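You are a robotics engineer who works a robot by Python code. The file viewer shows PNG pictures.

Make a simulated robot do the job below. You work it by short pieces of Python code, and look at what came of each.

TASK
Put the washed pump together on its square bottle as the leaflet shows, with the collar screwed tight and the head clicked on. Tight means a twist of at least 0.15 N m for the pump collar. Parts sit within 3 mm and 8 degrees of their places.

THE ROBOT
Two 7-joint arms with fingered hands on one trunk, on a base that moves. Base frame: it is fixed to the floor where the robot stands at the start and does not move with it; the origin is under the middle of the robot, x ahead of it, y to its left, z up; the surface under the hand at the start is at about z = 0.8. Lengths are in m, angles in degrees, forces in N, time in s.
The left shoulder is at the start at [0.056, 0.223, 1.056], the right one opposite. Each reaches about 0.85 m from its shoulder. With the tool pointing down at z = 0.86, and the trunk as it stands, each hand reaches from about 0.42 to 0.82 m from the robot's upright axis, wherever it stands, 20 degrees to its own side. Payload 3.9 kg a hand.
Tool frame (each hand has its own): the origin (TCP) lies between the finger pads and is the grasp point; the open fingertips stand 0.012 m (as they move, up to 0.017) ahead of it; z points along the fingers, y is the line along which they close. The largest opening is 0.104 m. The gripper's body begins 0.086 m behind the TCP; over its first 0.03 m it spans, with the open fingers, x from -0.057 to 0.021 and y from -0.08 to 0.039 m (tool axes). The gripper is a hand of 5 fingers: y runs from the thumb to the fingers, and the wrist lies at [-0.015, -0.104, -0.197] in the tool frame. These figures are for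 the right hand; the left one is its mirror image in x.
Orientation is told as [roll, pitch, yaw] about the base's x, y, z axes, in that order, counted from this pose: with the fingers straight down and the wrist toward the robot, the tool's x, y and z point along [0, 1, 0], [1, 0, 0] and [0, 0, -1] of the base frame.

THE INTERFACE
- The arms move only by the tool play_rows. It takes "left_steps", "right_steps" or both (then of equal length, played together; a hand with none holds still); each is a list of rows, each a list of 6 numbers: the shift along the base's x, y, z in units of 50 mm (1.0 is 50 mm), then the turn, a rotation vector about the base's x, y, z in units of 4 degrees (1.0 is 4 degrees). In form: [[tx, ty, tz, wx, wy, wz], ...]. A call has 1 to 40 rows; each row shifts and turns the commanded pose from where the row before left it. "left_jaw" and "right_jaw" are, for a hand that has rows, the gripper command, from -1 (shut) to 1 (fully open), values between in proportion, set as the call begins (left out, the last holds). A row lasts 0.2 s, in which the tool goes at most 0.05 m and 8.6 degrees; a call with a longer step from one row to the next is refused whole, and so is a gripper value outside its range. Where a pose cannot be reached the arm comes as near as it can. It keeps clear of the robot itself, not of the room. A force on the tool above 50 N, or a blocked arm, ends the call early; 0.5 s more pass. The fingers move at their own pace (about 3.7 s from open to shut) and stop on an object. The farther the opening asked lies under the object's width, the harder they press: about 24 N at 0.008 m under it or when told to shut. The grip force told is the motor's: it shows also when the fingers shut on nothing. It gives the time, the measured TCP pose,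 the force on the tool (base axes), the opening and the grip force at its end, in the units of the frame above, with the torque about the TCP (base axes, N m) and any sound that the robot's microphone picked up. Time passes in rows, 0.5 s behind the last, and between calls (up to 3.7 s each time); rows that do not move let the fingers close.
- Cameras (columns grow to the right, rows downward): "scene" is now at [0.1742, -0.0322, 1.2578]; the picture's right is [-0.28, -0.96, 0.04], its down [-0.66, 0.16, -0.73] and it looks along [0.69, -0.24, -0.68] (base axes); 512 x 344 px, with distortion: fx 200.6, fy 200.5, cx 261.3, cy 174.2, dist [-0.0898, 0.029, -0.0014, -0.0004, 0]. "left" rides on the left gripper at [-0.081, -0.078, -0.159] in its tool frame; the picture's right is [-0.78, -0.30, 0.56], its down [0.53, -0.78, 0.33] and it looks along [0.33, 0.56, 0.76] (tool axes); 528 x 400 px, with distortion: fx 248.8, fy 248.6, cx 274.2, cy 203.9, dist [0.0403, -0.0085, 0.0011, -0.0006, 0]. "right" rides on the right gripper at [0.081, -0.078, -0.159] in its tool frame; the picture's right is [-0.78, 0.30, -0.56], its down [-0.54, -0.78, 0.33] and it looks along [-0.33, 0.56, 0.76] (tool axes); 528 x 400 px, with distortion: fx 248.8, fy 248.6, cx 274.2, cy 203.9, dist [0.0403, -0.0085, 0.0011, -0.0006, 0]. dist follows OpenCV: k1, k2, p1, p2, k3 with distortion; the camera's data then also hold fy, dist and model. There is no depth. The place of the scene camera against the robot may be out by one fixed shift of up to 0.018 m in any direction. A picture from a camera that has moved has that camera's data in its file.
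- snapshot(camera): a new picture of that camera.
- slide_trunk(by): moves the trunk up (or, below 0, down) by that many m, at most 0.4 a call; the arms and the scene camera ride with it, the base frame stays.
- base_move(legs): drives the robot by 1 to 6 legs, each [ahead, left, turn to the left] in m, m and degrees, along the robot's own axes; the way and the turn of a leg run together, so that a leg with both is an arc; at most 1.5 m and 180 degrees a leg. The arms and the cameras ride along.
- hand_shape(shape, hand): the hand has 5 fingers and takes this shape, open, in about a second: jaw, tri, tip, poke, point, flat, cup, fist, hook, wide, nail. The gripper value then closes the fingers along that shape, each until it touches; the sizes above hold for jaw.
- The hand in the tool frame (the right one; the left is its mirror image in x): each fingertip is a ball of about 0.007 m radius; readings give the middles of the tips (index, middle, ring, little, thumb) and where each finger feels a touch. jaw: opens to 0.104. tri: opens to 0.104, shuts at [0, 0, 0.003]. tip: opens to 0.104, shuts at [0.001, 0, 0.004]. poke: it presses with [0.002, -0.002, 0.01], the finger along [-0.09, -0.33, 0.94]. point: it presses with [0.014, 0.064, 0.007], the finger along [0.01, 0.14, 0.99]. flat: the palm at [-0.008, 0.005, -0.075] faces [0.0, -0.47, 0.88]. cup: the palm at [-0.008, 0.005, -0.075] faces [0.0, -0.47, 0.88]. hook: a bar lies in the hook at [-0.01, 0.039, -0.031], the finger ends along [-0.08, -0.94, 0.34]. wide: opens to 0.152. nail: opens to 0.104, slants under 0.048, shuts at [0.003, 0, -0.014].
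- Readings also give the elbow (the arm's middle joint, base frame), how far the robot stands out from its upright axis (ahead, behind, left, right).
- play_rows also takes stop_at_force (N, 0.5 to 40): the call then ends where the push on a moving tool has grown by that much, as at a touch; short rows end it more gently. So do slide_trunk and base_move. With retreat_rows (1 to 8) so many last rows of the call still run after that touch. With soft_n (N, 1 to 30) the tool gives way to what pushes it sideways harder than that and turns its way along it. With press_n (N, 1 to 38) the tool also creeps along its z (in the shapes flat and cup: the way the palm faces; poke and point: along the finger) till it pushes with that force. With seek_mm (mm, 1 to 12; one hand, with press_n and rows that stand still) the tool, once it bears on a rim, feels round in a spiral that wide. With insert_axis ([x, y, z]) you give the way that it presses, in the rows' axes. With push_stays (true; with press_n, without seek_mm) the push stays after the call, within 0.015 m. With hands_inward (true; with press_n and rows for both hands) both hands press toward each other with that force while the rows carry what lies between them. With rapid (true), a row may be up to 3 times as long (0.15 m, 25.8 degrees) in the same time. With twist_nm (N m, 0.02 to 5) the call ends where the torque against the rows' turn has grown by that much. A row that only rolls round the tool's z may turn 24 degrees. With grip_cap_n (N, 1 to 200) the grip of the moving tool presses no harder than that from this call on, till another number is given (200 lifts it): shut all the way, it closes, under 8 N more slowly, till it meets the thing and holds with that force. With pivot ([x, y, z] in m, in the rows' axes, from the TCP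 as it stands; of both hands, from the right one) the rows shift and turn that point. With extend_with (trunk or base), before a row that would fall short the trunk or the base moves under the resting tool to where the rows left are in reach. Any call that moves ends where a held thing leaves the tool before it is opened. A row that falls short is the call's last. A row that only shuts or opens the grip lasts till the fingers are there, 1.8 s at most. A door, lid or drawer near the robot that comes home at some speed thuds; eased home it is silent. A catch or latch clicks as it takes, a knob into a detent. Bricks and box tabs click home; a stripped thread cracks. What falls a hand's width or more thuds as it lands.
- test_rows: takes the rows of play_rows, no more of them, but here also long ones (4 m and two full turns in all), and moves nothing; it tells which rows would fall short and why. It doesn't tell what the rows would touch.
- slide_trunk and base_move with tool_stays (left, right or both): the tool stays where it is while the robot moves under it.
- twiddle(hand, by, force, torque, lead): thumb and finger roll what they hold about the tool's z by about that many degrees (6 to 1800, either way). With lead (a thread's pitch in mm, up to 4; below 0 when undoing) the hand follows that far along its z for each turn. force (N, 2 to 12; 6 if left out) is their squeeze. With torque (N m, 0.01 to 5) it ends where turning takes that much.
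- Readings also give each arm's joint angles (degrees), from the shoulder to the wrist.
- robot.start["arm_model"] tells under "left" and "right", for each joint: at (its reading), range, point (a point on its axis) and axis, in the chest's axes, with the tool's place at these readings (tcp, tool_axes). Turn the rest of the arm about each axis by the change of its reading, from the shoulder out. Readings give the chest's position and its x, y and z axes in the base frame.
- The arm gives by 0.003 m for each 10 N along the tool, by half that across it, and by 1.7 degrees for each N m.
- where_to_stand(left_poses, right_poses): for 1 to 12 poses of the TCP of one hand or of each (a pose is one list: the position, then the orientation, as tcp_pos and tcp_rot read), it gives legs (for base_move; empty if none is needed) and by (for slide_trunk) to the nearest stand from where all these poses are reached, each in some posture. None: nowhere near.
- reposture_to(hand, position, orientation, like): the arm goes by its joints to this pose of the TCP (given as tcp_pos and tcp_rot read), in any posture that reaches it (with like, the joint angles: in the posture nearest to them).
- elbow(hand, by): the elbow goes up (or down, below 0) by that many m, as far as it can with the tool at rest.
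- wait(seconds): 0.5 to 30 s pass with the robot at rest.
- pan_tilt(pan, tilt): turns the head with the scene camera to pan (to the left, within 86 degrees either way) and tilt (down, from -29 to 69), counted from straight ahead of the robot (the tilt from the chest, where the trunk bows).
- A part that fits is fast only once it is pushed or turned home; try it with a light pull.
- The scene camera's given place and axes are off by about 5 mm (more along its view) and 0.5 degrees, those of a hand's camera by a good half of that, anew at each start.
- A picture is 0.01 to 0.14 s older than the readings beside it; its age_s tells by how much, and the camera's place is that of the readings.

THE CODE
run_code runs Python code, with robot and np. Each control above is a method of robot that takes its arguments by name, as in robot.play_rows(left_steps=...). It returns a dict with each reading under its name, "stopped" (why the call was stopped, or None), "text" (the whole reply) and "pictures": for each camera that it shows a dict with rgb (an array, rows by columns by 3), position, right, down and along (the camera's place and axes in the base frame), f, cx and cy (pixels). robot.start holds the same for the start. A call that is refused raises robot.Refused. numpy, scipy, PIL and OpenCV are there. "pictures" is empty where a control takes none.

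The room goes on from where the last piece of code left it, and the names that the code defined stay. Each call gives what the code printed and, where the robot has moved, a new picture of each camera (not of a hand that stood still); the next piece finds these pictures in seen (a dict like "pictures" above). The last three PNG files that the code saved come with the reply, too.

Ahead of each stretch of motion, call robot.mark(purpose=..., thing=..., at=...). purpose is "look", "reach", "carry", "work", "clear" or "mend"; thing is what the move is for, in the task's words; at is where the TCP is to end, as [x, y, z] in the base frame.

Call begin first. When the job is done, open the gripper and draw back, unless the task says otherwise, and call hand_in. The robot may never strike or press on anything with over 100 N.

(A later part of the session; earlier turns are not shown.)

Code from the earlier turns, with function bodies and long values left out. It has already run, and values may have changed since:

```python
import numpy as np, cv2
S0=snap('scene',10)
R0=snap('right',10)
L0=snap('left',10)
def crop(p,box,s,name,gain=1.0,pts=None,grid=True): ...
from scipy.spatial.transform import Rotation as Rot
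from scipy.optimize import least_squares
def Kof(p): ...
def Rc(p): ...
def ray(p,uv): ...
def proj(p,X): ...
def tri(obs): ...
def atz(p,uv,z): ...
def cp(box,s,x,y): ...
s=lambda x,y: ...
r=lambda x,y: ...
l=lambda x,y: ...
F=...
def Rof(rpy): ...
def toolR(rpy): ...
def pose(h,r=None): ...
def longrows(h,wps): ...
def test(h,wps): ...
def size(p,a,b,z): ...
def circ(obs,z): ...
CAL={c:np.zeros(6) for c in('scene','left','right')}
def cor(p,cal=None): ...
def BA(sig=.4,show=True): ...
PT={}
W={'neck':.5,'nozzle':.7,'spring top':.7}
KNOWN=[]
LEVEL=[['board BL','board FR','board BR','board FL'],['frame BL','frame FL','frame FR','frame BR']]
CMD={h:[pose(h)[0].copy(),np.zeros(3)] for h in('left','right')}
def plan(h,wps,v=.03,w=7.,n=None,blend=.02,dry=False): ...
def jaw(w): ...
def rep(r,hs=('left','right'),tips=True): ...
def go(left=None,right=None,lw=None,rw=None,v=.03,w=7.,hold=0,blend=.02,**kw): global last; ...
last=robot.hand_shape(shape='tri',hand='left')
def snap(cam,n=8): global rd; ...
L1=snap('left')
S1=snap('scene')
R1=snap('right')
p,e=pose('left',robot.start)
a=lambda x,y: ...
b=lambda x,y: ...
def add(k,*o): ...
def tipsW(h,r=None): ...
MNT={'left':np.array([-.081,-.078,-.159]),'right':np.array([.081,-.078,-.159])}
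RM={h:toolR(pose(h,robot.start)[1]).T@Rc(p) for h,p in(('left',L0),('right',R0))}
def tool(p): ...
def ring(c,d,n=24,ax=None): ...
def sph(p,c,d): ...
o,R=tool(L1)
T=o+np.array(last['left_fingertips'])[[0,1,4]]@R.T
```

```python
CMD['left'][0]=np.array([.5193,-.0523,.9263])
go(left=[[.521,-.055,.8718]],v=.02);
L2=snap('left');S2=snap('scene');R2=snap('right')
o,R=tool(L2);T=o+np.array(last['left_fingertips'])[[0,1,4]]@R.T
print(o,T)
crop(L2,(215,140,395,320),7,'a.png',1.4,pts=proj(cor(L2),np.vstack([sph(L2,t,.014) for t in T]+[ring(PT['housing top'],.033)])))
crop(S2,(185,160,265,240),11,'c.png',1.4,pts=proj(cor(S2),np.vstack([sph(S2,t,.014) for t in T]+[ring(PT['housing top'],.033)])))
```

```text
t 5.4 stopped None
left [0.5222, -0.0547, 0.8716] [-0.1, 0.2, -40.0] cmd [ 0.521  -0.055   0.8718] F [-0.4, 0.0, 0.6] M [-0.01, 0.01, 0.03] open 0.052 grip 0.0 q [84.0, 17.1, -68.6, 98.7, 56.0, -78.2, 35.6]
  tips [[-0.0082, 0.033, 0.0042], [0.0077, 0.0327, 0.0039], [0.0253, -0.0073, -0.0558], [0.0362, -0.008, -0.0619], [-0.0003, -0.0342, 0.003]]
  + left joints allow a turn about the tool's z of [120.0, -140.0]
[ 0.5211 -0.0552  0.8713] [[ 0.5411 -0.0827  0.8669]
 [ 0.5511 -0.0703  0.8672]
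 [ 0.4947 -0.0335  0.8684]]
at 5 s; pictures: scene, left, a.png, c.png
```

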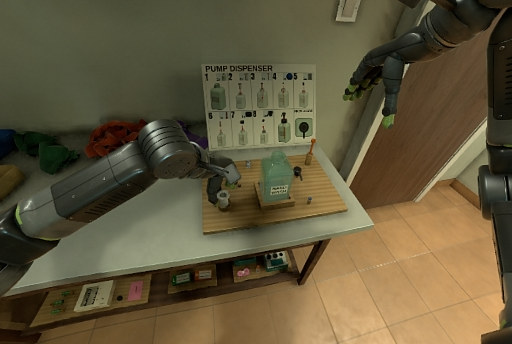

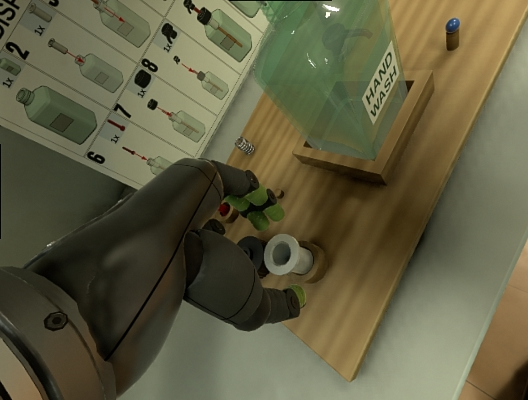

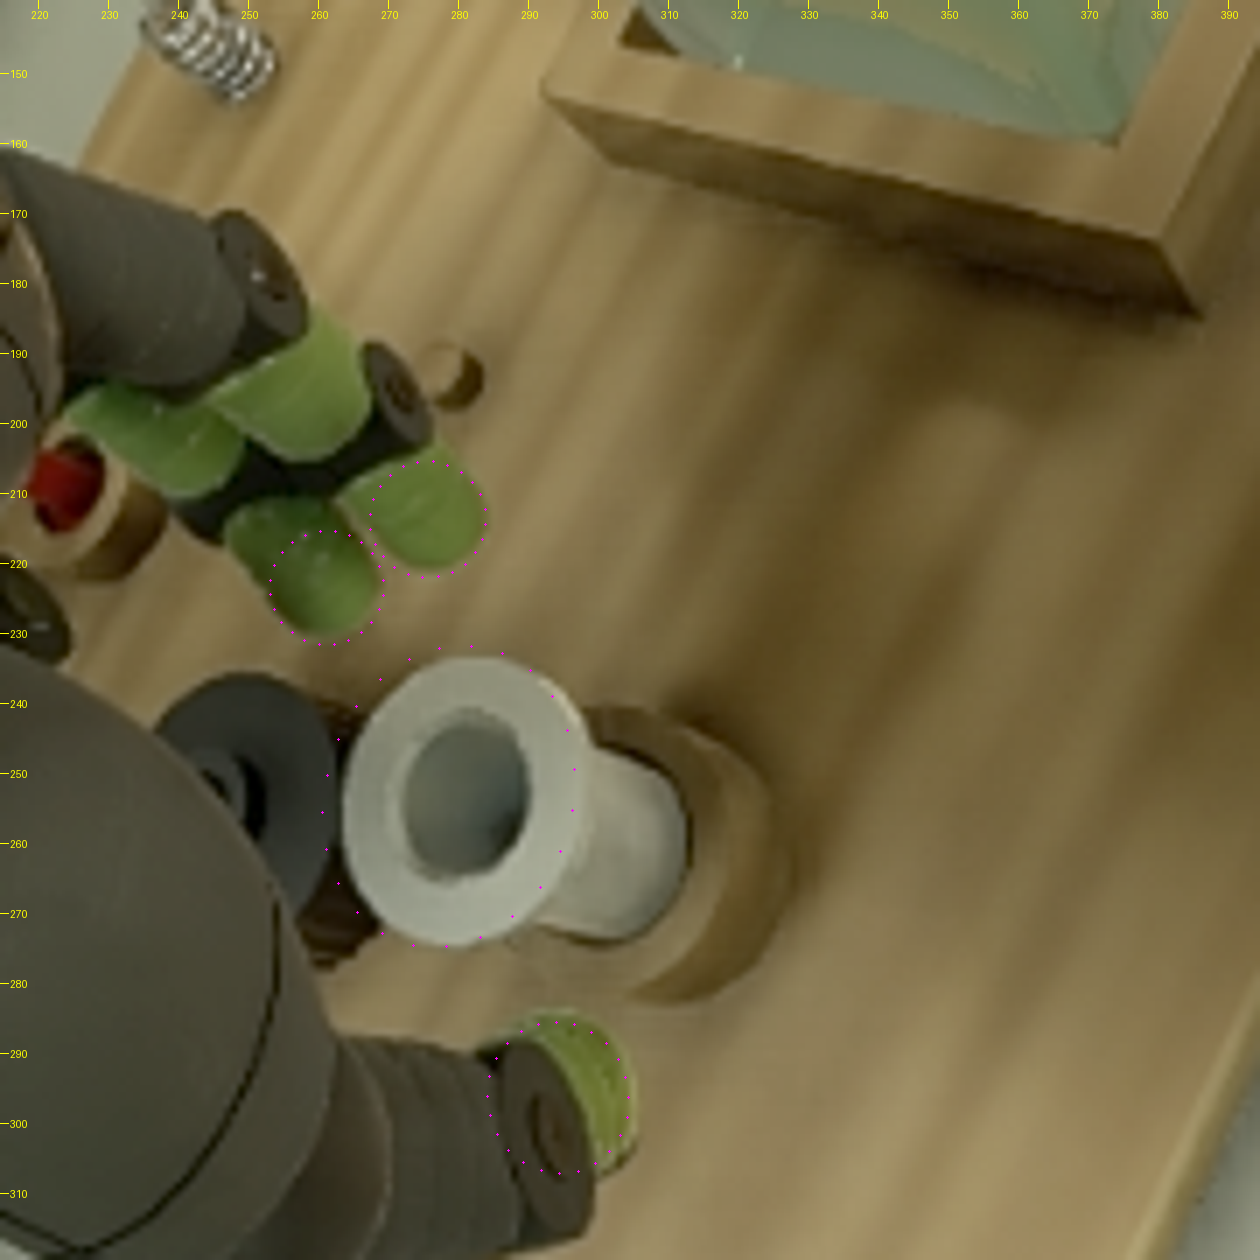

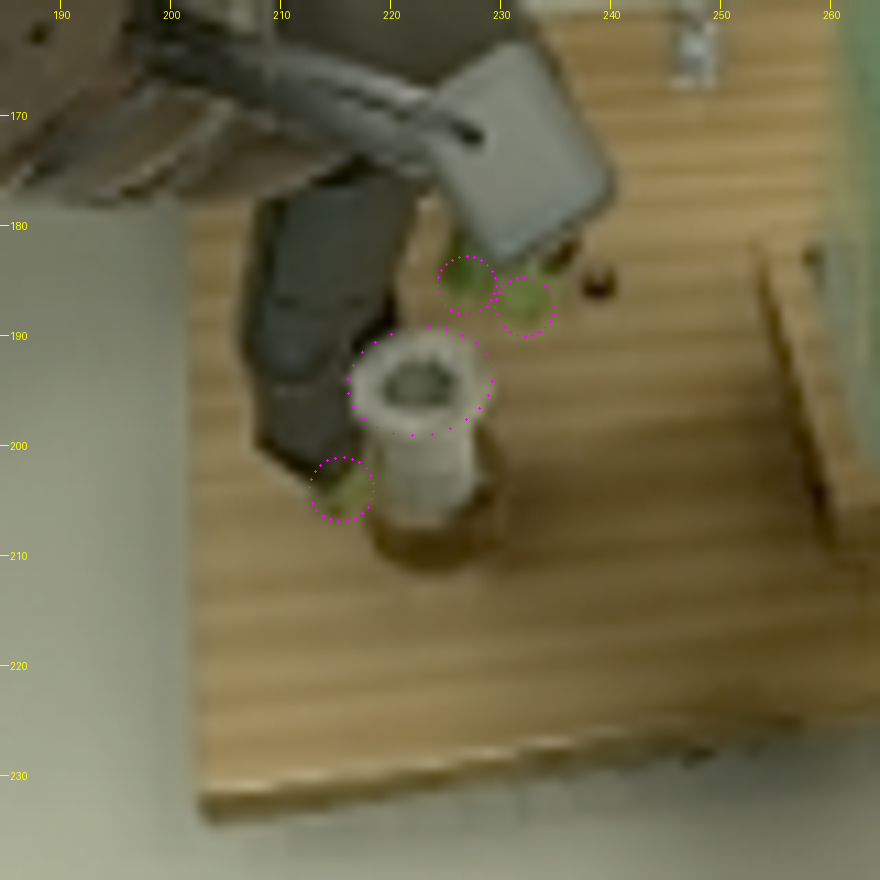

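```python
a2=lambda x,y:(L2,cp((215,140),7,x,y))
add('in BL',a2(619,42));add('frame BL',a2(540,88));add('in FL',a2(1117,146));add('frame FL',a2(1157,241));add('peg',a2(437,371));add('housing top',a2(467,800))
def blob(p,uv,rad,score):
    u,v=int(round(uv[0])),int(round(uv[1])); x0,y0=max(u-rad,0),max(v-rad,0); A=p['rgb'][y0:v+rad+1,x0:u+rad+1].astype(float)
    S=cv2.resize(score(A),None,fx=8,fy=8,interpolation=cv2.INTER_CUBIC); m=(S>(np.percentile(S,99)+np.median(S))/2).astype(np.uint8)
    c=max(cv2.findContours(m,cv2.RETR_EXTERNAL,cv2.CHAIN_APPROX_NONE)[0],key=cv2.contourArea); e=cv2.fitEllipse(cv2.convexHull(c))
    return (x0+(e[0][0]+.5)/8-.5,y0+(e[0][1]+.5)/8-.5),np.array(e[1])/8
blue=lambda A:A[...,2]-A[...,0]
print(blob(L2,(453,25),12,blue),blob(L1,(450,70),12,blue),b(1026,426)[1])
add('ball',(L2,blob(L2,(453,25),12,blue)[0]))
TIPOBS=[]  # (picture, picture of the hand's own camera at that time, point in tool frame, uv)
ft=np.array(last['left_fingertips'])
for i,xy in((0,(426,512)),(1,(322,579)),(4,(565,1091))): TIPOBS.append((L2,L2,ft[i],a2(*xy)[1]))
def und(p,uv): return cv2.undistortPointsIter(np.array([[uv]],float),Kof(p),np.array(p['dist'],float),None,None,(3,50,1e-9))[0,0]
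def BA(sig=.35,show=True):
    names=[k for k in F if len(F[k])>1]; pics=[]
    def ix(p):
        for j,q in enumerate(pics):
            if q is p: return j
        pics.append(p); return len(pics)-1
    cams=list(CAL); ob=[(i,ix(p),und(p,uv),p['f']*W.get(k,1)) for i,k in enumerate(names) for p,uv in F[k]]
    I,J,N,f=[np.array([o[c] for o in ob]) for c in range(4)]
    tb=[(ix(p),ix(q),tool(q)[0]+tool(q)[1]@x-q['position'],und(p,uv)) for p,q,x,uv in TIPOBS]
    TJ,TQ,TX,TN=[np.array([o[c] for o in tb]) for c in range(4)]
    R=np.array([Rc(p) for p in pics]);O=np.array([p['position'] for p in pics]);C=np.array([cams.index(p['cam']) for p in pics])
    X0=np.array([tri([(cor(p),uv) for p,uv in F[k]])[0] for k in names]); n=len(pics)
    pri=np.array([[.009]*3+[.008]*3,[.002,.002,.003]+[.005]*3,[.002,.002,.003]+[.005]*3]); pp=np.array([.0006]*3+[.0012]*3)
    def un(v): return v[:18].reshape(3,6),v[18:18+6*n].reshape(n,6),v[18+6*n:].reshape(-1,3)
    def rp(v):
        c,d,X=un(v); dR=Rot.from_rotvec(d[:,3:]).as_matrix()
        Rt=dR@R@Rot.from_rotvec(c[C,3:]).as_matrix(); Ot=O+np.einsum('nij,nj->ni',R,c[C,:3])+d[:,:3]
        q=np.einsum('nji,nj->ni',Rt[J],X[I]-Ot[J])
        Y=O[TQ]+d[TQ,:3]+np.einsum('nij,nj->ni',dR[TQ],TX); t=np.einsum('nji,nj->ni',Rt[TJ],Y-Ot[TJ])
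        return (q[:,:2]/q[:,2:]-N)*f[:,None],(t[:,:2]/t[:,2:]-TN)*240
    def res(v):
        c,d,X=un(v); ex=[]
        for g in LEVEL:
            z=np.array([X[names.index(k),2] for k in g if k in names]); ex+=list((z-z.mean())/.0005)
        for k,ax,val,sg in KNOWN: ex.append((X[names.index(k),ax]-val)/sg)
        e,t=rp(v); return np.r_[e.ravel()/sig,t.ravel()/.7,(c/pri).ravel(),(d/pp).ravel(),ex]
    sol=least_squares(res,np.r_[np.array([CAL[c] for c in cams]).ravel(),np.array([p.get('dv',np.zeros(6)) for p in pics]).ravel(),X0.ravel()],loss='soft_l1',f_scale=2,x_scale=.001,max_nfev=25)
    c,d,X=un(sol.x); sd=un(np.sqrt(np.diag(np.linalg.inv(sol.jac.T@sol.jac))))
    for i,k in enumerate(cams): CAL[k]=c[i]
    for j,p in enumerate(pics): p['dv']=d[j]
    e,t=rp(sol.x)
    for i,k in enumerate(names): PT[k]=X[i]
    if show:
        for i,k in enumerate(cams): print(k,(c[i,:3]*1e3).round(1),np.degrees(c[i,3:]).round(2),'sd',(sd[0][i,:3]*1e3).round(1))
        for i,k in enumerate(names):
            if show is True or k in show: print(k,X[i],(sd[2][i]*1e3).round(1),np.linalg.norm(e[I==i],axis=1).round(1))
        print('tips',np.linalg.norm(t,axis=1).round(1))
def toolc(p):
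    o,R=tool(p)
    if 'dv' not in p: return o,R
    dR=Rot.from_rotvec(p['dv'][3:]).as_matrix(); return p['position']+p['dv'][:3]+dR@(o-p['position']),dR@R
LEVEL[1]+=['in BL','in FL','in FR','in BR']; LEVEL+= [['lab TL','lab TR'],['lab BL','lab BR']]
for i,xy in((0,(503,362)),(1,(441,342)),(4,(302,550))): TIPOBS.append((S1,L1,ft[i],cp((185,140),11,*xy)))
for i,xy in((0,(131,589)),(1,(90,480))): TIPOBS.append((R0,L1,ft[i],cp((0,40),8,*xy)))
TIPOBS=[(S0 if p is S1 else p,q,x,uv) for p,q,x,uv in TIPOBS]
BA()
for p in(L0,L1,L2): print(p['dv']*1e3,toolc(p)[0])
o,R=toolc(L2);print('housing in tool',R.T@(PT['housing top']-o))
crop(L2,(280,0,480,200),6,'b.png',1.4,pts=proj(cor(L2),[PT[k] for k in PT]))
```

```text
((452.563063621521, 24.457711219787598), array([11.1206, 15.2969])) ((450.66172790527344, 70.36511421203613), array([ 9.2707, 11.9799])) (450.5, 70.5)
scene [2.9 0.3 4.1] [-0.15  0.08 -0.29] sd [2.2 2.1 2.1]
left [ 1.  -0.6  0.8] [-0.04 -0.21 -0.13] sd [0.6 0.7 1. ]
right [-0.6  0.8 -1. ] [-0.37 -0.25  0.19] sd [1.5 1.3 1.6]
piston top [ 0.6507 -0.0679  0.8688] [1.1 0.7 1.4] [0.5 0.1 0.1 0.2]
collar top [ 0.5789 -0.0341  0.842 ] [0.9 0.7 1.4] [0.1 0.1 0.1 0.1]
housing top [ 0.5213 -0.0544  0.8659] [0.9 0.6 1.5] [0.4 0.2 0.5 0.4]
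peg [ 0.5881 -0.1086  0.8223] [1.  0.7 1.4] [0.3 0.1 0.  0.2 0.1]
spring top [ 0.6686 -0.1551  0.8394] [1.6 1.  1.9] [0.4 0.4 0.4 0.6]
frame BL [ 0.577  -0.1503  0.8395] [1.  0.7 1.3] [1.5 0.2 0.3 0.8]
frame FL [ 0.4833 -0.1447  0.839 ] [0.8 0.7 1.3] [0.7 0.4 0.4 0.4]
frame FR [ 0.4763 -0.2396  0.8397] [1.  1.  1.3] [0.5 0.3 0.3]
ball [ 0.4763 -0.2838  0.8371] [1.1 1.2 1.4] [0.2 0.1 0.1 0.1]
tube top [ 0.6369 -0.3571  0.9141] [2.5 1.7 2.8] [0.1 0. ]
head top [ 0.5884 -0.2939  0.8482] [1.9 1.3 2.7] [0.3 0.1]
nozzle [ 0.5486 -0.2917  0.8374] [2.  1.4 3.4] [0.1 0.1]
neck [ 0.5274 -0.1953  0.9658] [1.1 0.9 1.2] [0.1 0.1 0.1]
board BL [ 0.7142 -0.0074  0.8151] [1.5 1.  1.7] [0.1 0.1 0.1]
board FR [ 0.4307 -0.3872  0.8151] [1.4 1.8 1.7] [0.1 0.1]
board BR [ 0.6876 -0.4046  0.8151] [2.3 2.  1.7] [0.1 0.1]
leaf BL [ 0.8027 -0.0382  0.8051] [2.3 1.2 2.4] [0.3 0.1 0. ]
leaf TR [ 0.8957 -0.466   1.0705] [9.5 4.6 3.6] [0.2 0.1]
board FL [0.4559 0.0087 0.8152] [0.9 0.8 1.7] [0.2 0.1]
in BL [ 0.5674 -0.1599  0.8396] [1.  0.8 1.3] [0.4 0.2 0.1]
in FR [ 0.4871 -0.2306  0.8396] [1.  1.  1.3] [0.1 0.1]
in FL [ 0.4918 -0.1551  0.8393] [0.8 0.7 1.3] [0.2 0.3 0.1]
lab TL [ 0.4921 -0.171   0.8967] [0.9 0.7 1.1] [0.1 0.9 1.1]
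lab BL [ 0.4916 -0.1711  0.866 ] [0.9 0.7 1.2] [0.3 0.8 0.1]
lab TR [ 0.4888 -0.2139  0.8971] [0.9 0.9 1.2] [0.3 1.1 0.6]
lab BR [ 0.4885 -0.2144  0.8663] [0.9 0.9 1.2] [0.1 0.3 0.8]
tips [0.3 0.8 0.8 0.4 0.5 0.9 0.1 0.8]
[ 0.4001  0.0148  0.0083 -0.029  -0.5761  0.098 ] [0.5411 0.0452 1.0939]
[-0.7829  0.056  -0.582   0.2381  0.2032  0.1802] [ 0.5186 -0.0525  0.9262]
[ 0.376  -0.0711  0.6152 -0.0436 -0.1338  0.0024] [ 0.5215 -0.0553  0.8719]
housing in tool [ 0.0006 -0.0007  0.006 ]
at 5 s; pictures: b.png
```

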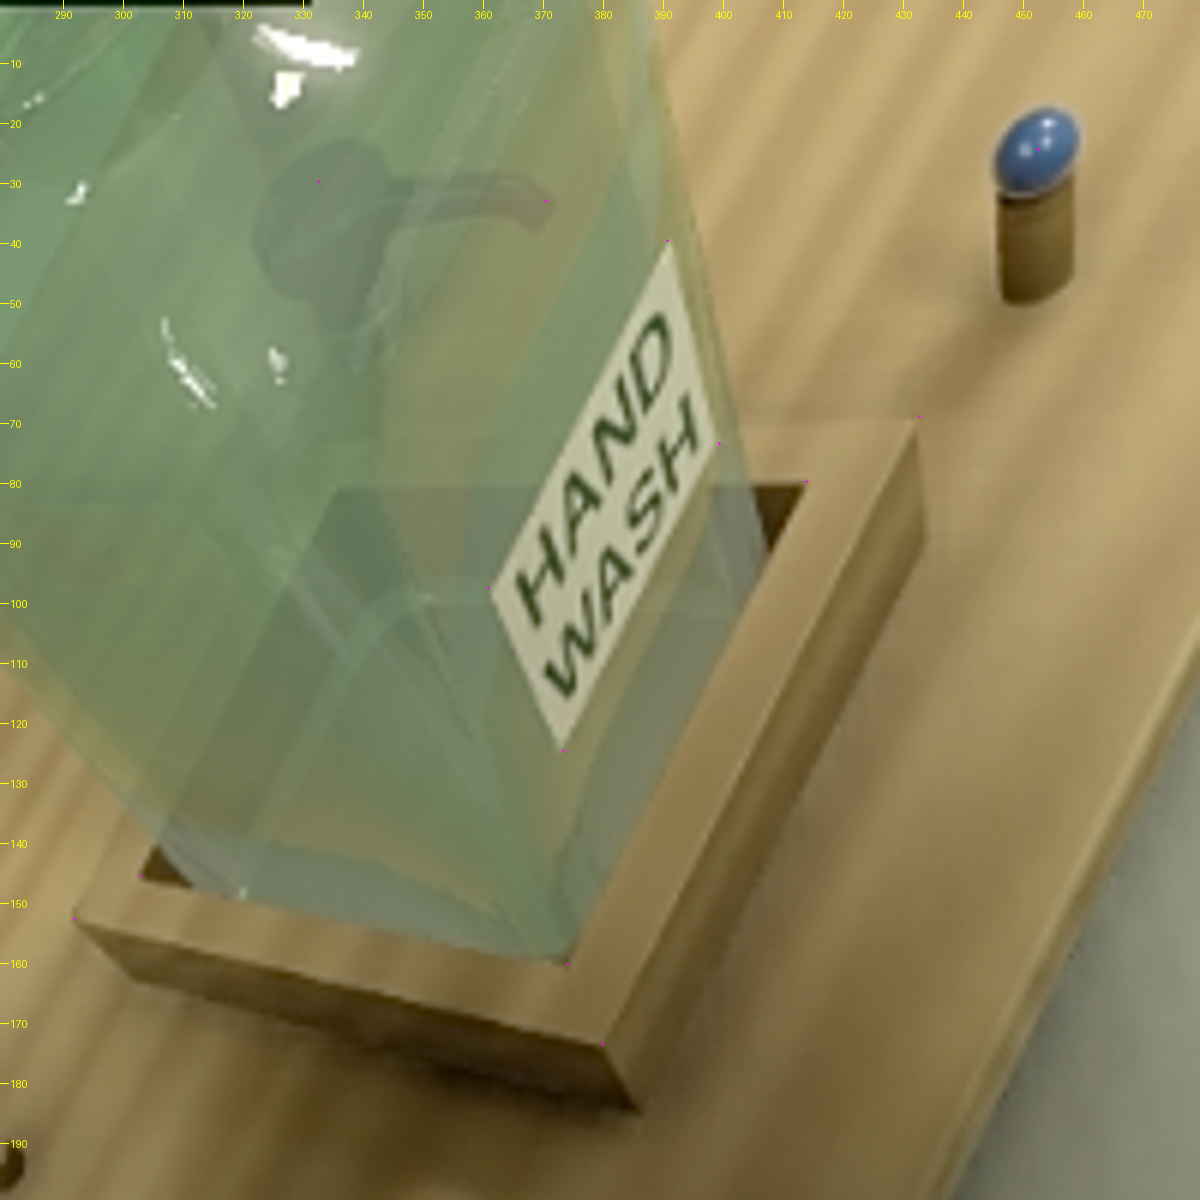

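```python
b2=lambda x,y:(L2,cp((280,0),6,x,y))
add('lab TL',b2(488,592));add('lab BL',b2(562,752));add('lab TR',b2(668,240));add('lab BR',b2(718,440));add('in FR',b2(808,482))
go(left=[[.521,-.0543,.8675]],lw=0,hold=6,grip_cap_n=8);
L3=snap('left')
crop(L3,(215,180,355,320),7,'a.png',1.4)
```

```text
t 7.3 stopped None
left [0.5202, -0.054, 0.8675] [-0.1, 0.3, -40.0] cmd [ 0.521  -0.0543  0.8675] F [-0.9, 0.0, -0.5] M [0.05, 0.03, 0.0] open 0.0245 grip 8.1 q [83.5, 17.3, -68.8, 98.9, 55.6, -77.9, 35.6]
  tips [[-0.0083, 0.0169, 0.0039], [0.0088, 0.0178, 0.0036], [0.0254, -0.007, -0.0601], [0.0364, -0.0079, -0.0658], [-0.0013, -0.0219, 0.0027]]
  + left_mean force [-0.18, -0.03, 0.04]
  + left_touch [[-0.006, 0.0138, 0.0002], [0.0073, 0.0139, 0.0005], None, None, [-0.0017, -0.0164, 0.0019]]
  + right_mean force [-0.11, -0.04, -0.25]
  + left joints allow a turn about the tool's z of [120.0, -140.0]
at 7 s; pictures: scene, left, a.png
```

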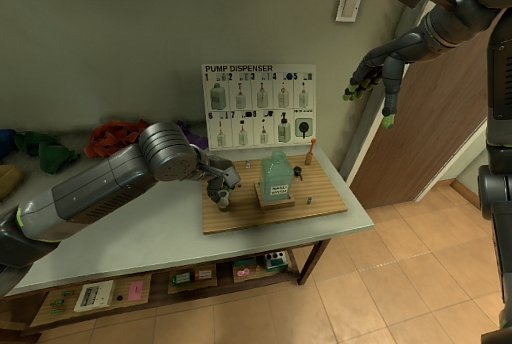

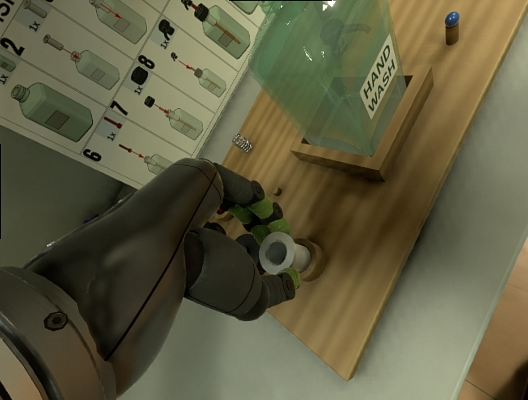

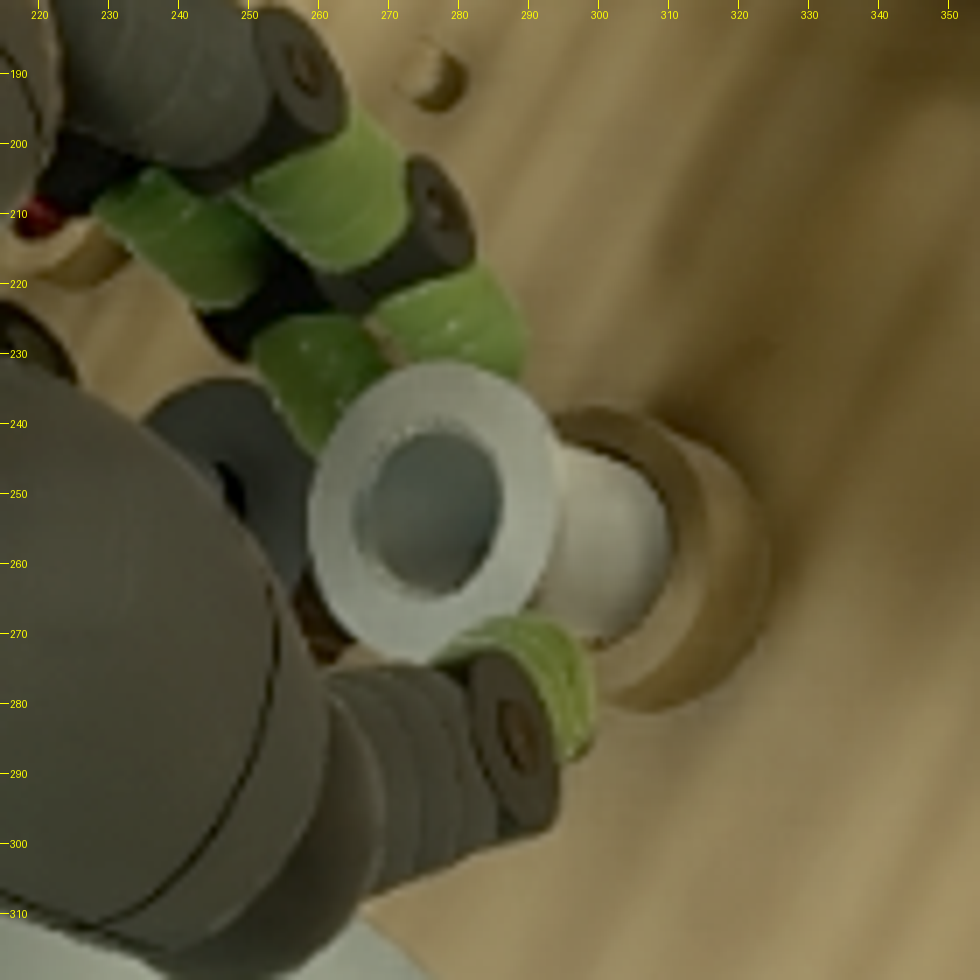

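```python
robot.mark(purpose='reach',thing='dip tube',at=[.637,-.357,.99])
last=robot.hand_shape(shape='tri',hand='right')
go(right=[([.637,-.357,.99],[0,0,50])],rw=.034)
robot.mark(purpose='carry',thing='pump housing',at=[.528,-.196,.97])
go(left=[[.521,-.0543,1.035],[.528,-.196,1.028]],blend=.06)
L4=snap('left');S4=snap('scene');R4=snap('right')
crop(L4,(215,180,395,330),7,'a.png',1.4,pts=proj(cor(L4),[PT[k] for k in PT]))
crop(R4,(0,0,320,320),4,'b.png',1.4,pts=proj(cor(R4),[PT[k] for k in PT if k[:4] not in('leaf',)]))
crop(S4,(240,100,340,200),10,'c.png',1.4,pts=proj(cor(S4),[PT[k] for k in PT]))
```

```text
t 10.8 stopped None
right [0.6369, -0.3565, 0.9896] [-0.1, 0.1, 50.1] cmd [ 0.637 -0.357  0.99 ] F [-0.2, 0.2, 0.1] M [-0.02, -0.01, 0.0] open 0.0335 grip 0.0 q [93.9, 41.2, -42.6, 52.6, 83.7, -93.9, -41.5]
  tips [[0.0096, 0.0242, 0.004], [-0.0096, 0.0234, 0.0043], [-0.0245, -0.0067, -0.0547], [-0.0369, -0.0083, -0.0612], [-0.0004, -0.0252, 0.0032]]
  + left_touch [[-0.0061, 0.0128, 0.0013], [0.006, 0.014, 0.0002], None, None, [0.0, -0.0159, 0.0037]]
  + right joints allow a turn about the tool's z of [160.0, -20.0]
t 13.8 stopped None
left [0.5289, -0.1949, 1.0286] [0.1, 0.0, -40.0] cmd [ 0.528 -0.196  1.028] F [-0.1, 0.3, 0.1] M [0.01, 0.01, 0.01] open 0.0175 grip 7.7 q [111.8, -7.6, -73.8, 66.5, 74.3, -77.8, 35.6]
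  tips [[-0.0088, 0.0144, 0.0039], [0.0094, 0.0144, 0.0038], [0.0254, -0.0041, -0.0654], [0.037, -0.0063, -0.0699], [0.0003, -0.0174, 0.0018]]
  + left_touch [[-0.0061, 0.012, -0.0012], [0.0057, 0.0104, 0.001], None, None, [0.0002, -0.0124, -0.002]]
  + left joints allow a turn about the tool's z of [60.0, -50.0]
at 14 s; pictures: scene, right, left, a.png, b.png, c.png
```

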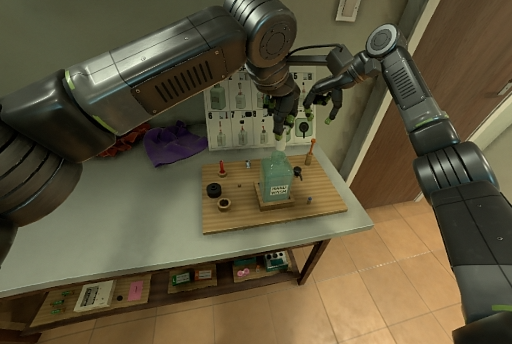

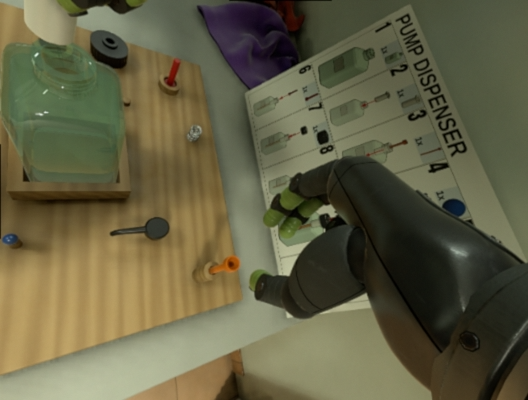

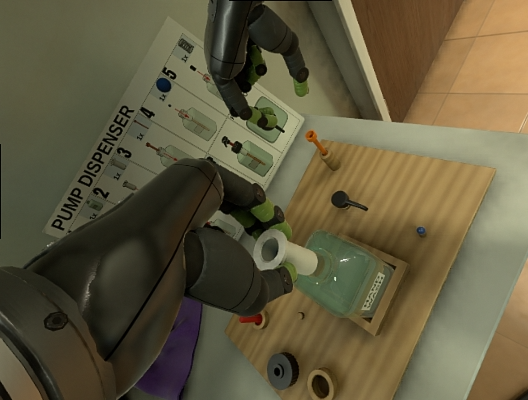

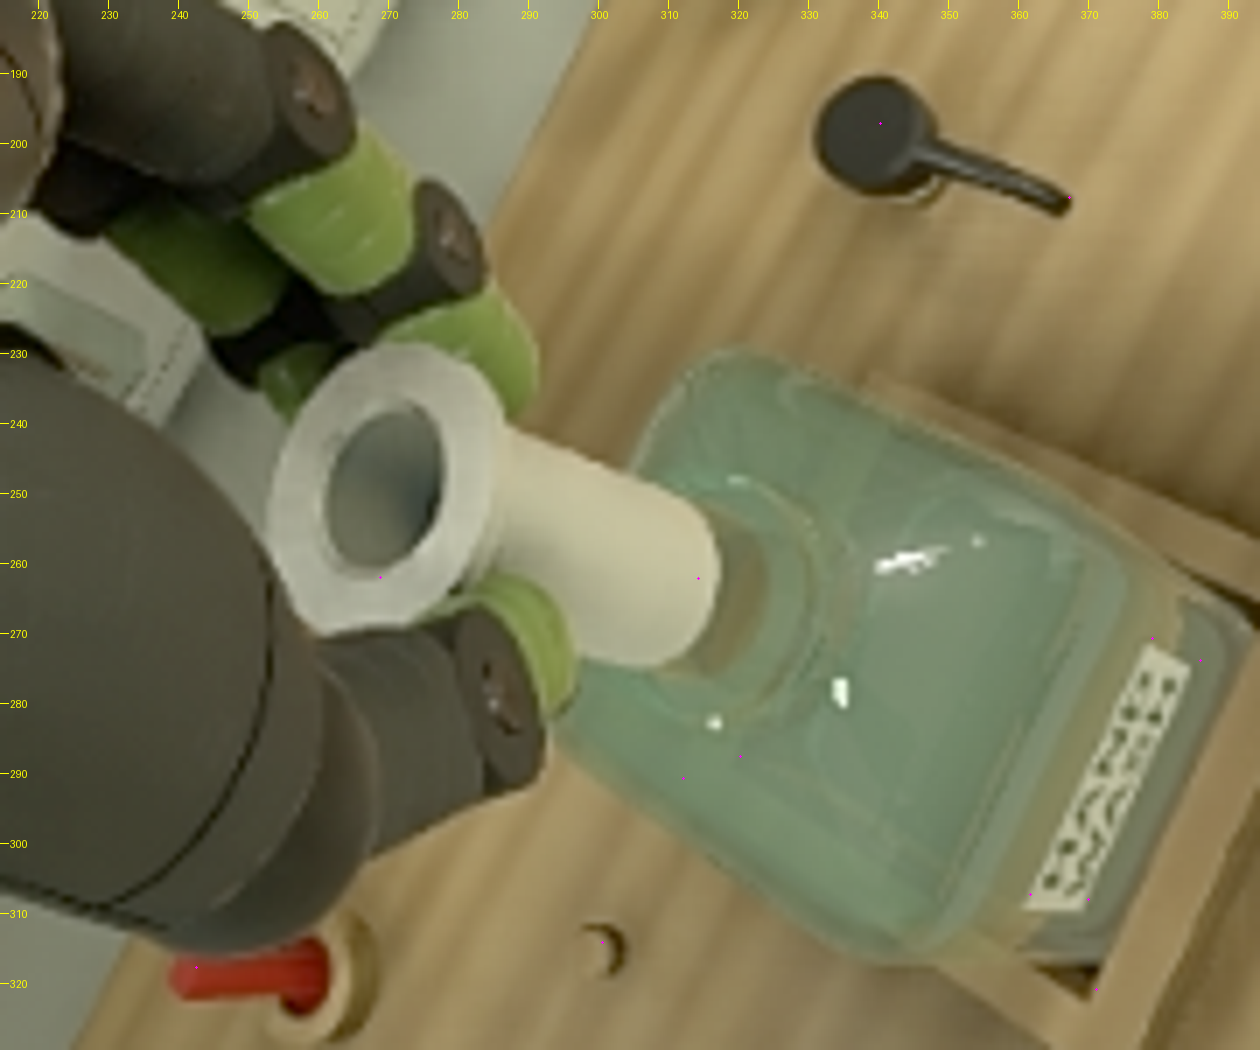

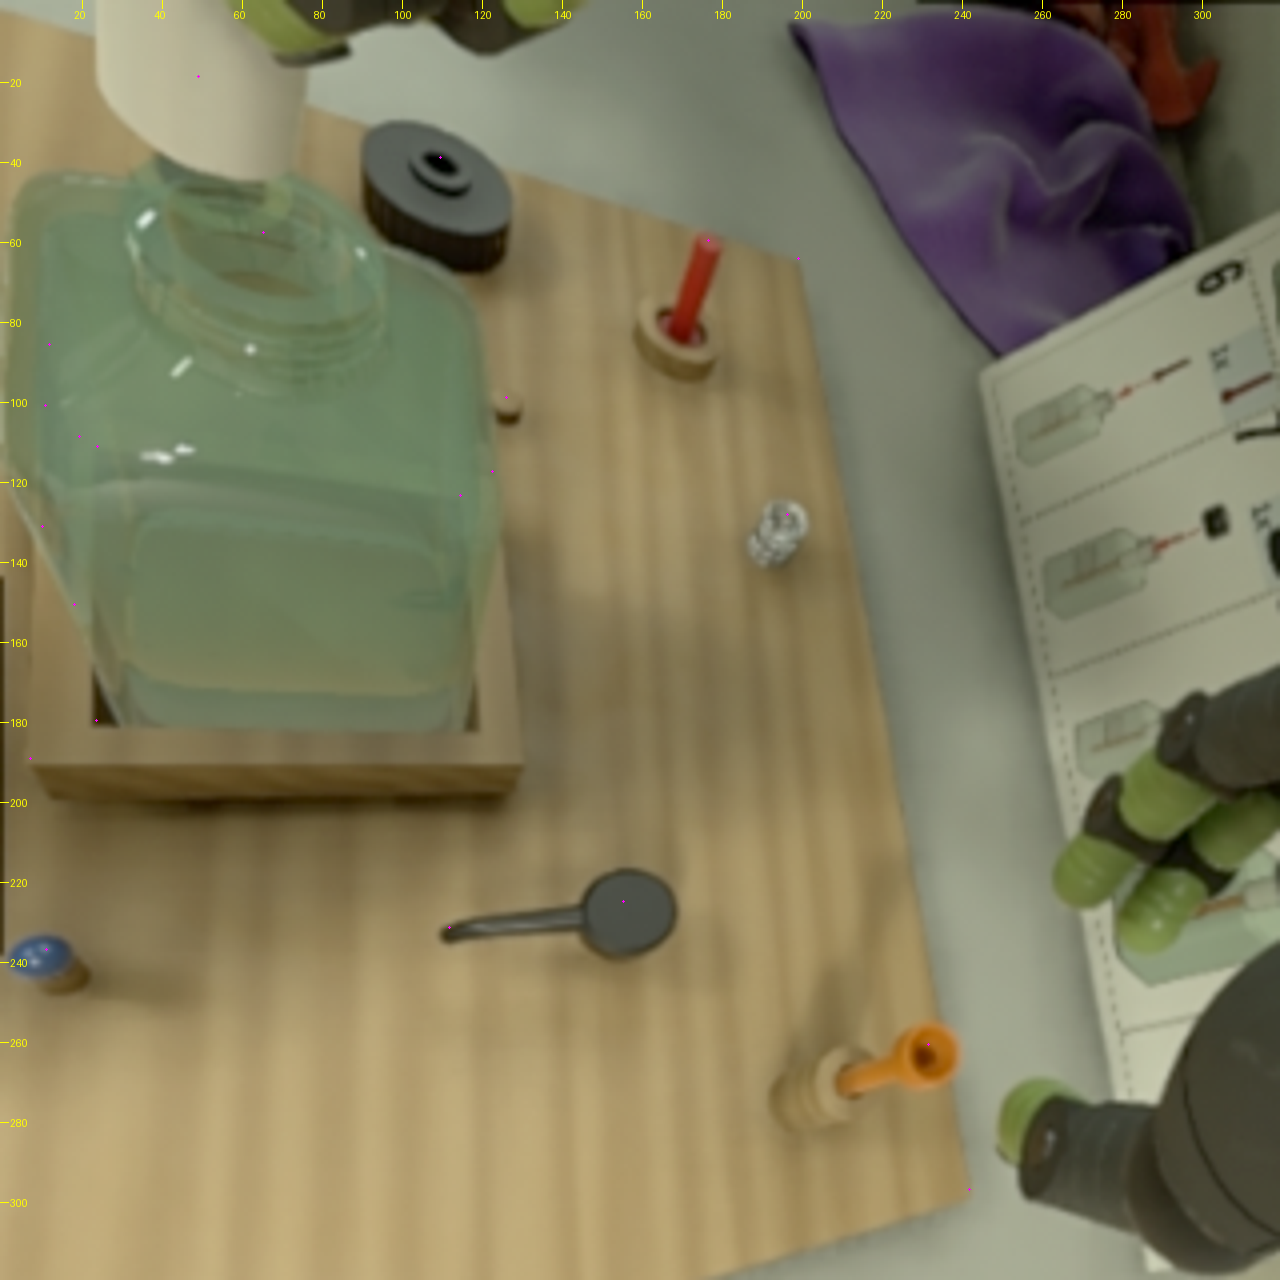

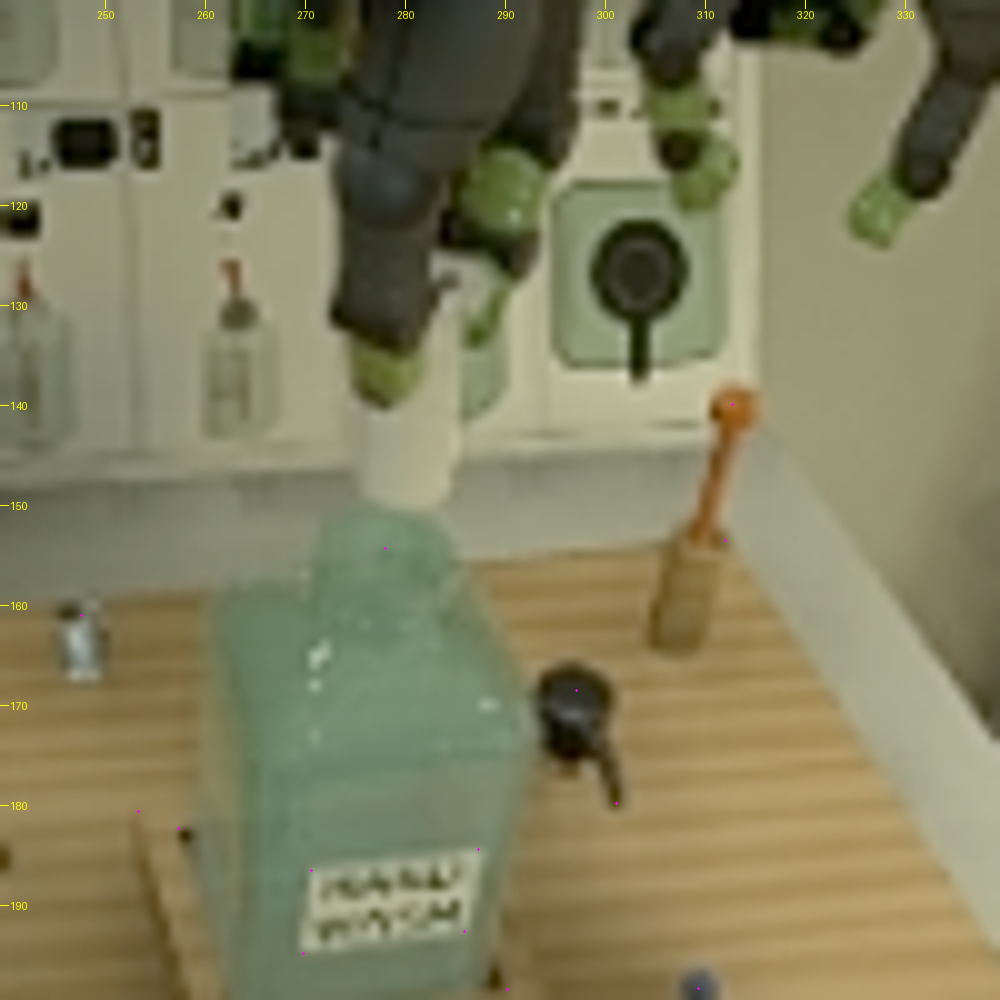

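```python
a4=lambda x,y:(L4,cp((215,180),7,x,y)); r4=lambda x,y:(R4,cp((0,0),4,x,y)); s4=lambda x,y:(S4,cp((240,100),10,x,y))
crop(L4,(290,110,510,300),5.5,'a.png',1.4)
crop(R4,(0,0,140,110),9,'b.png',1.2)
crop(R4,(170,190,310,310),9,'c.png',1.3)
```

```text
at 14 s; pictures: a.png, b.png, c.png
```

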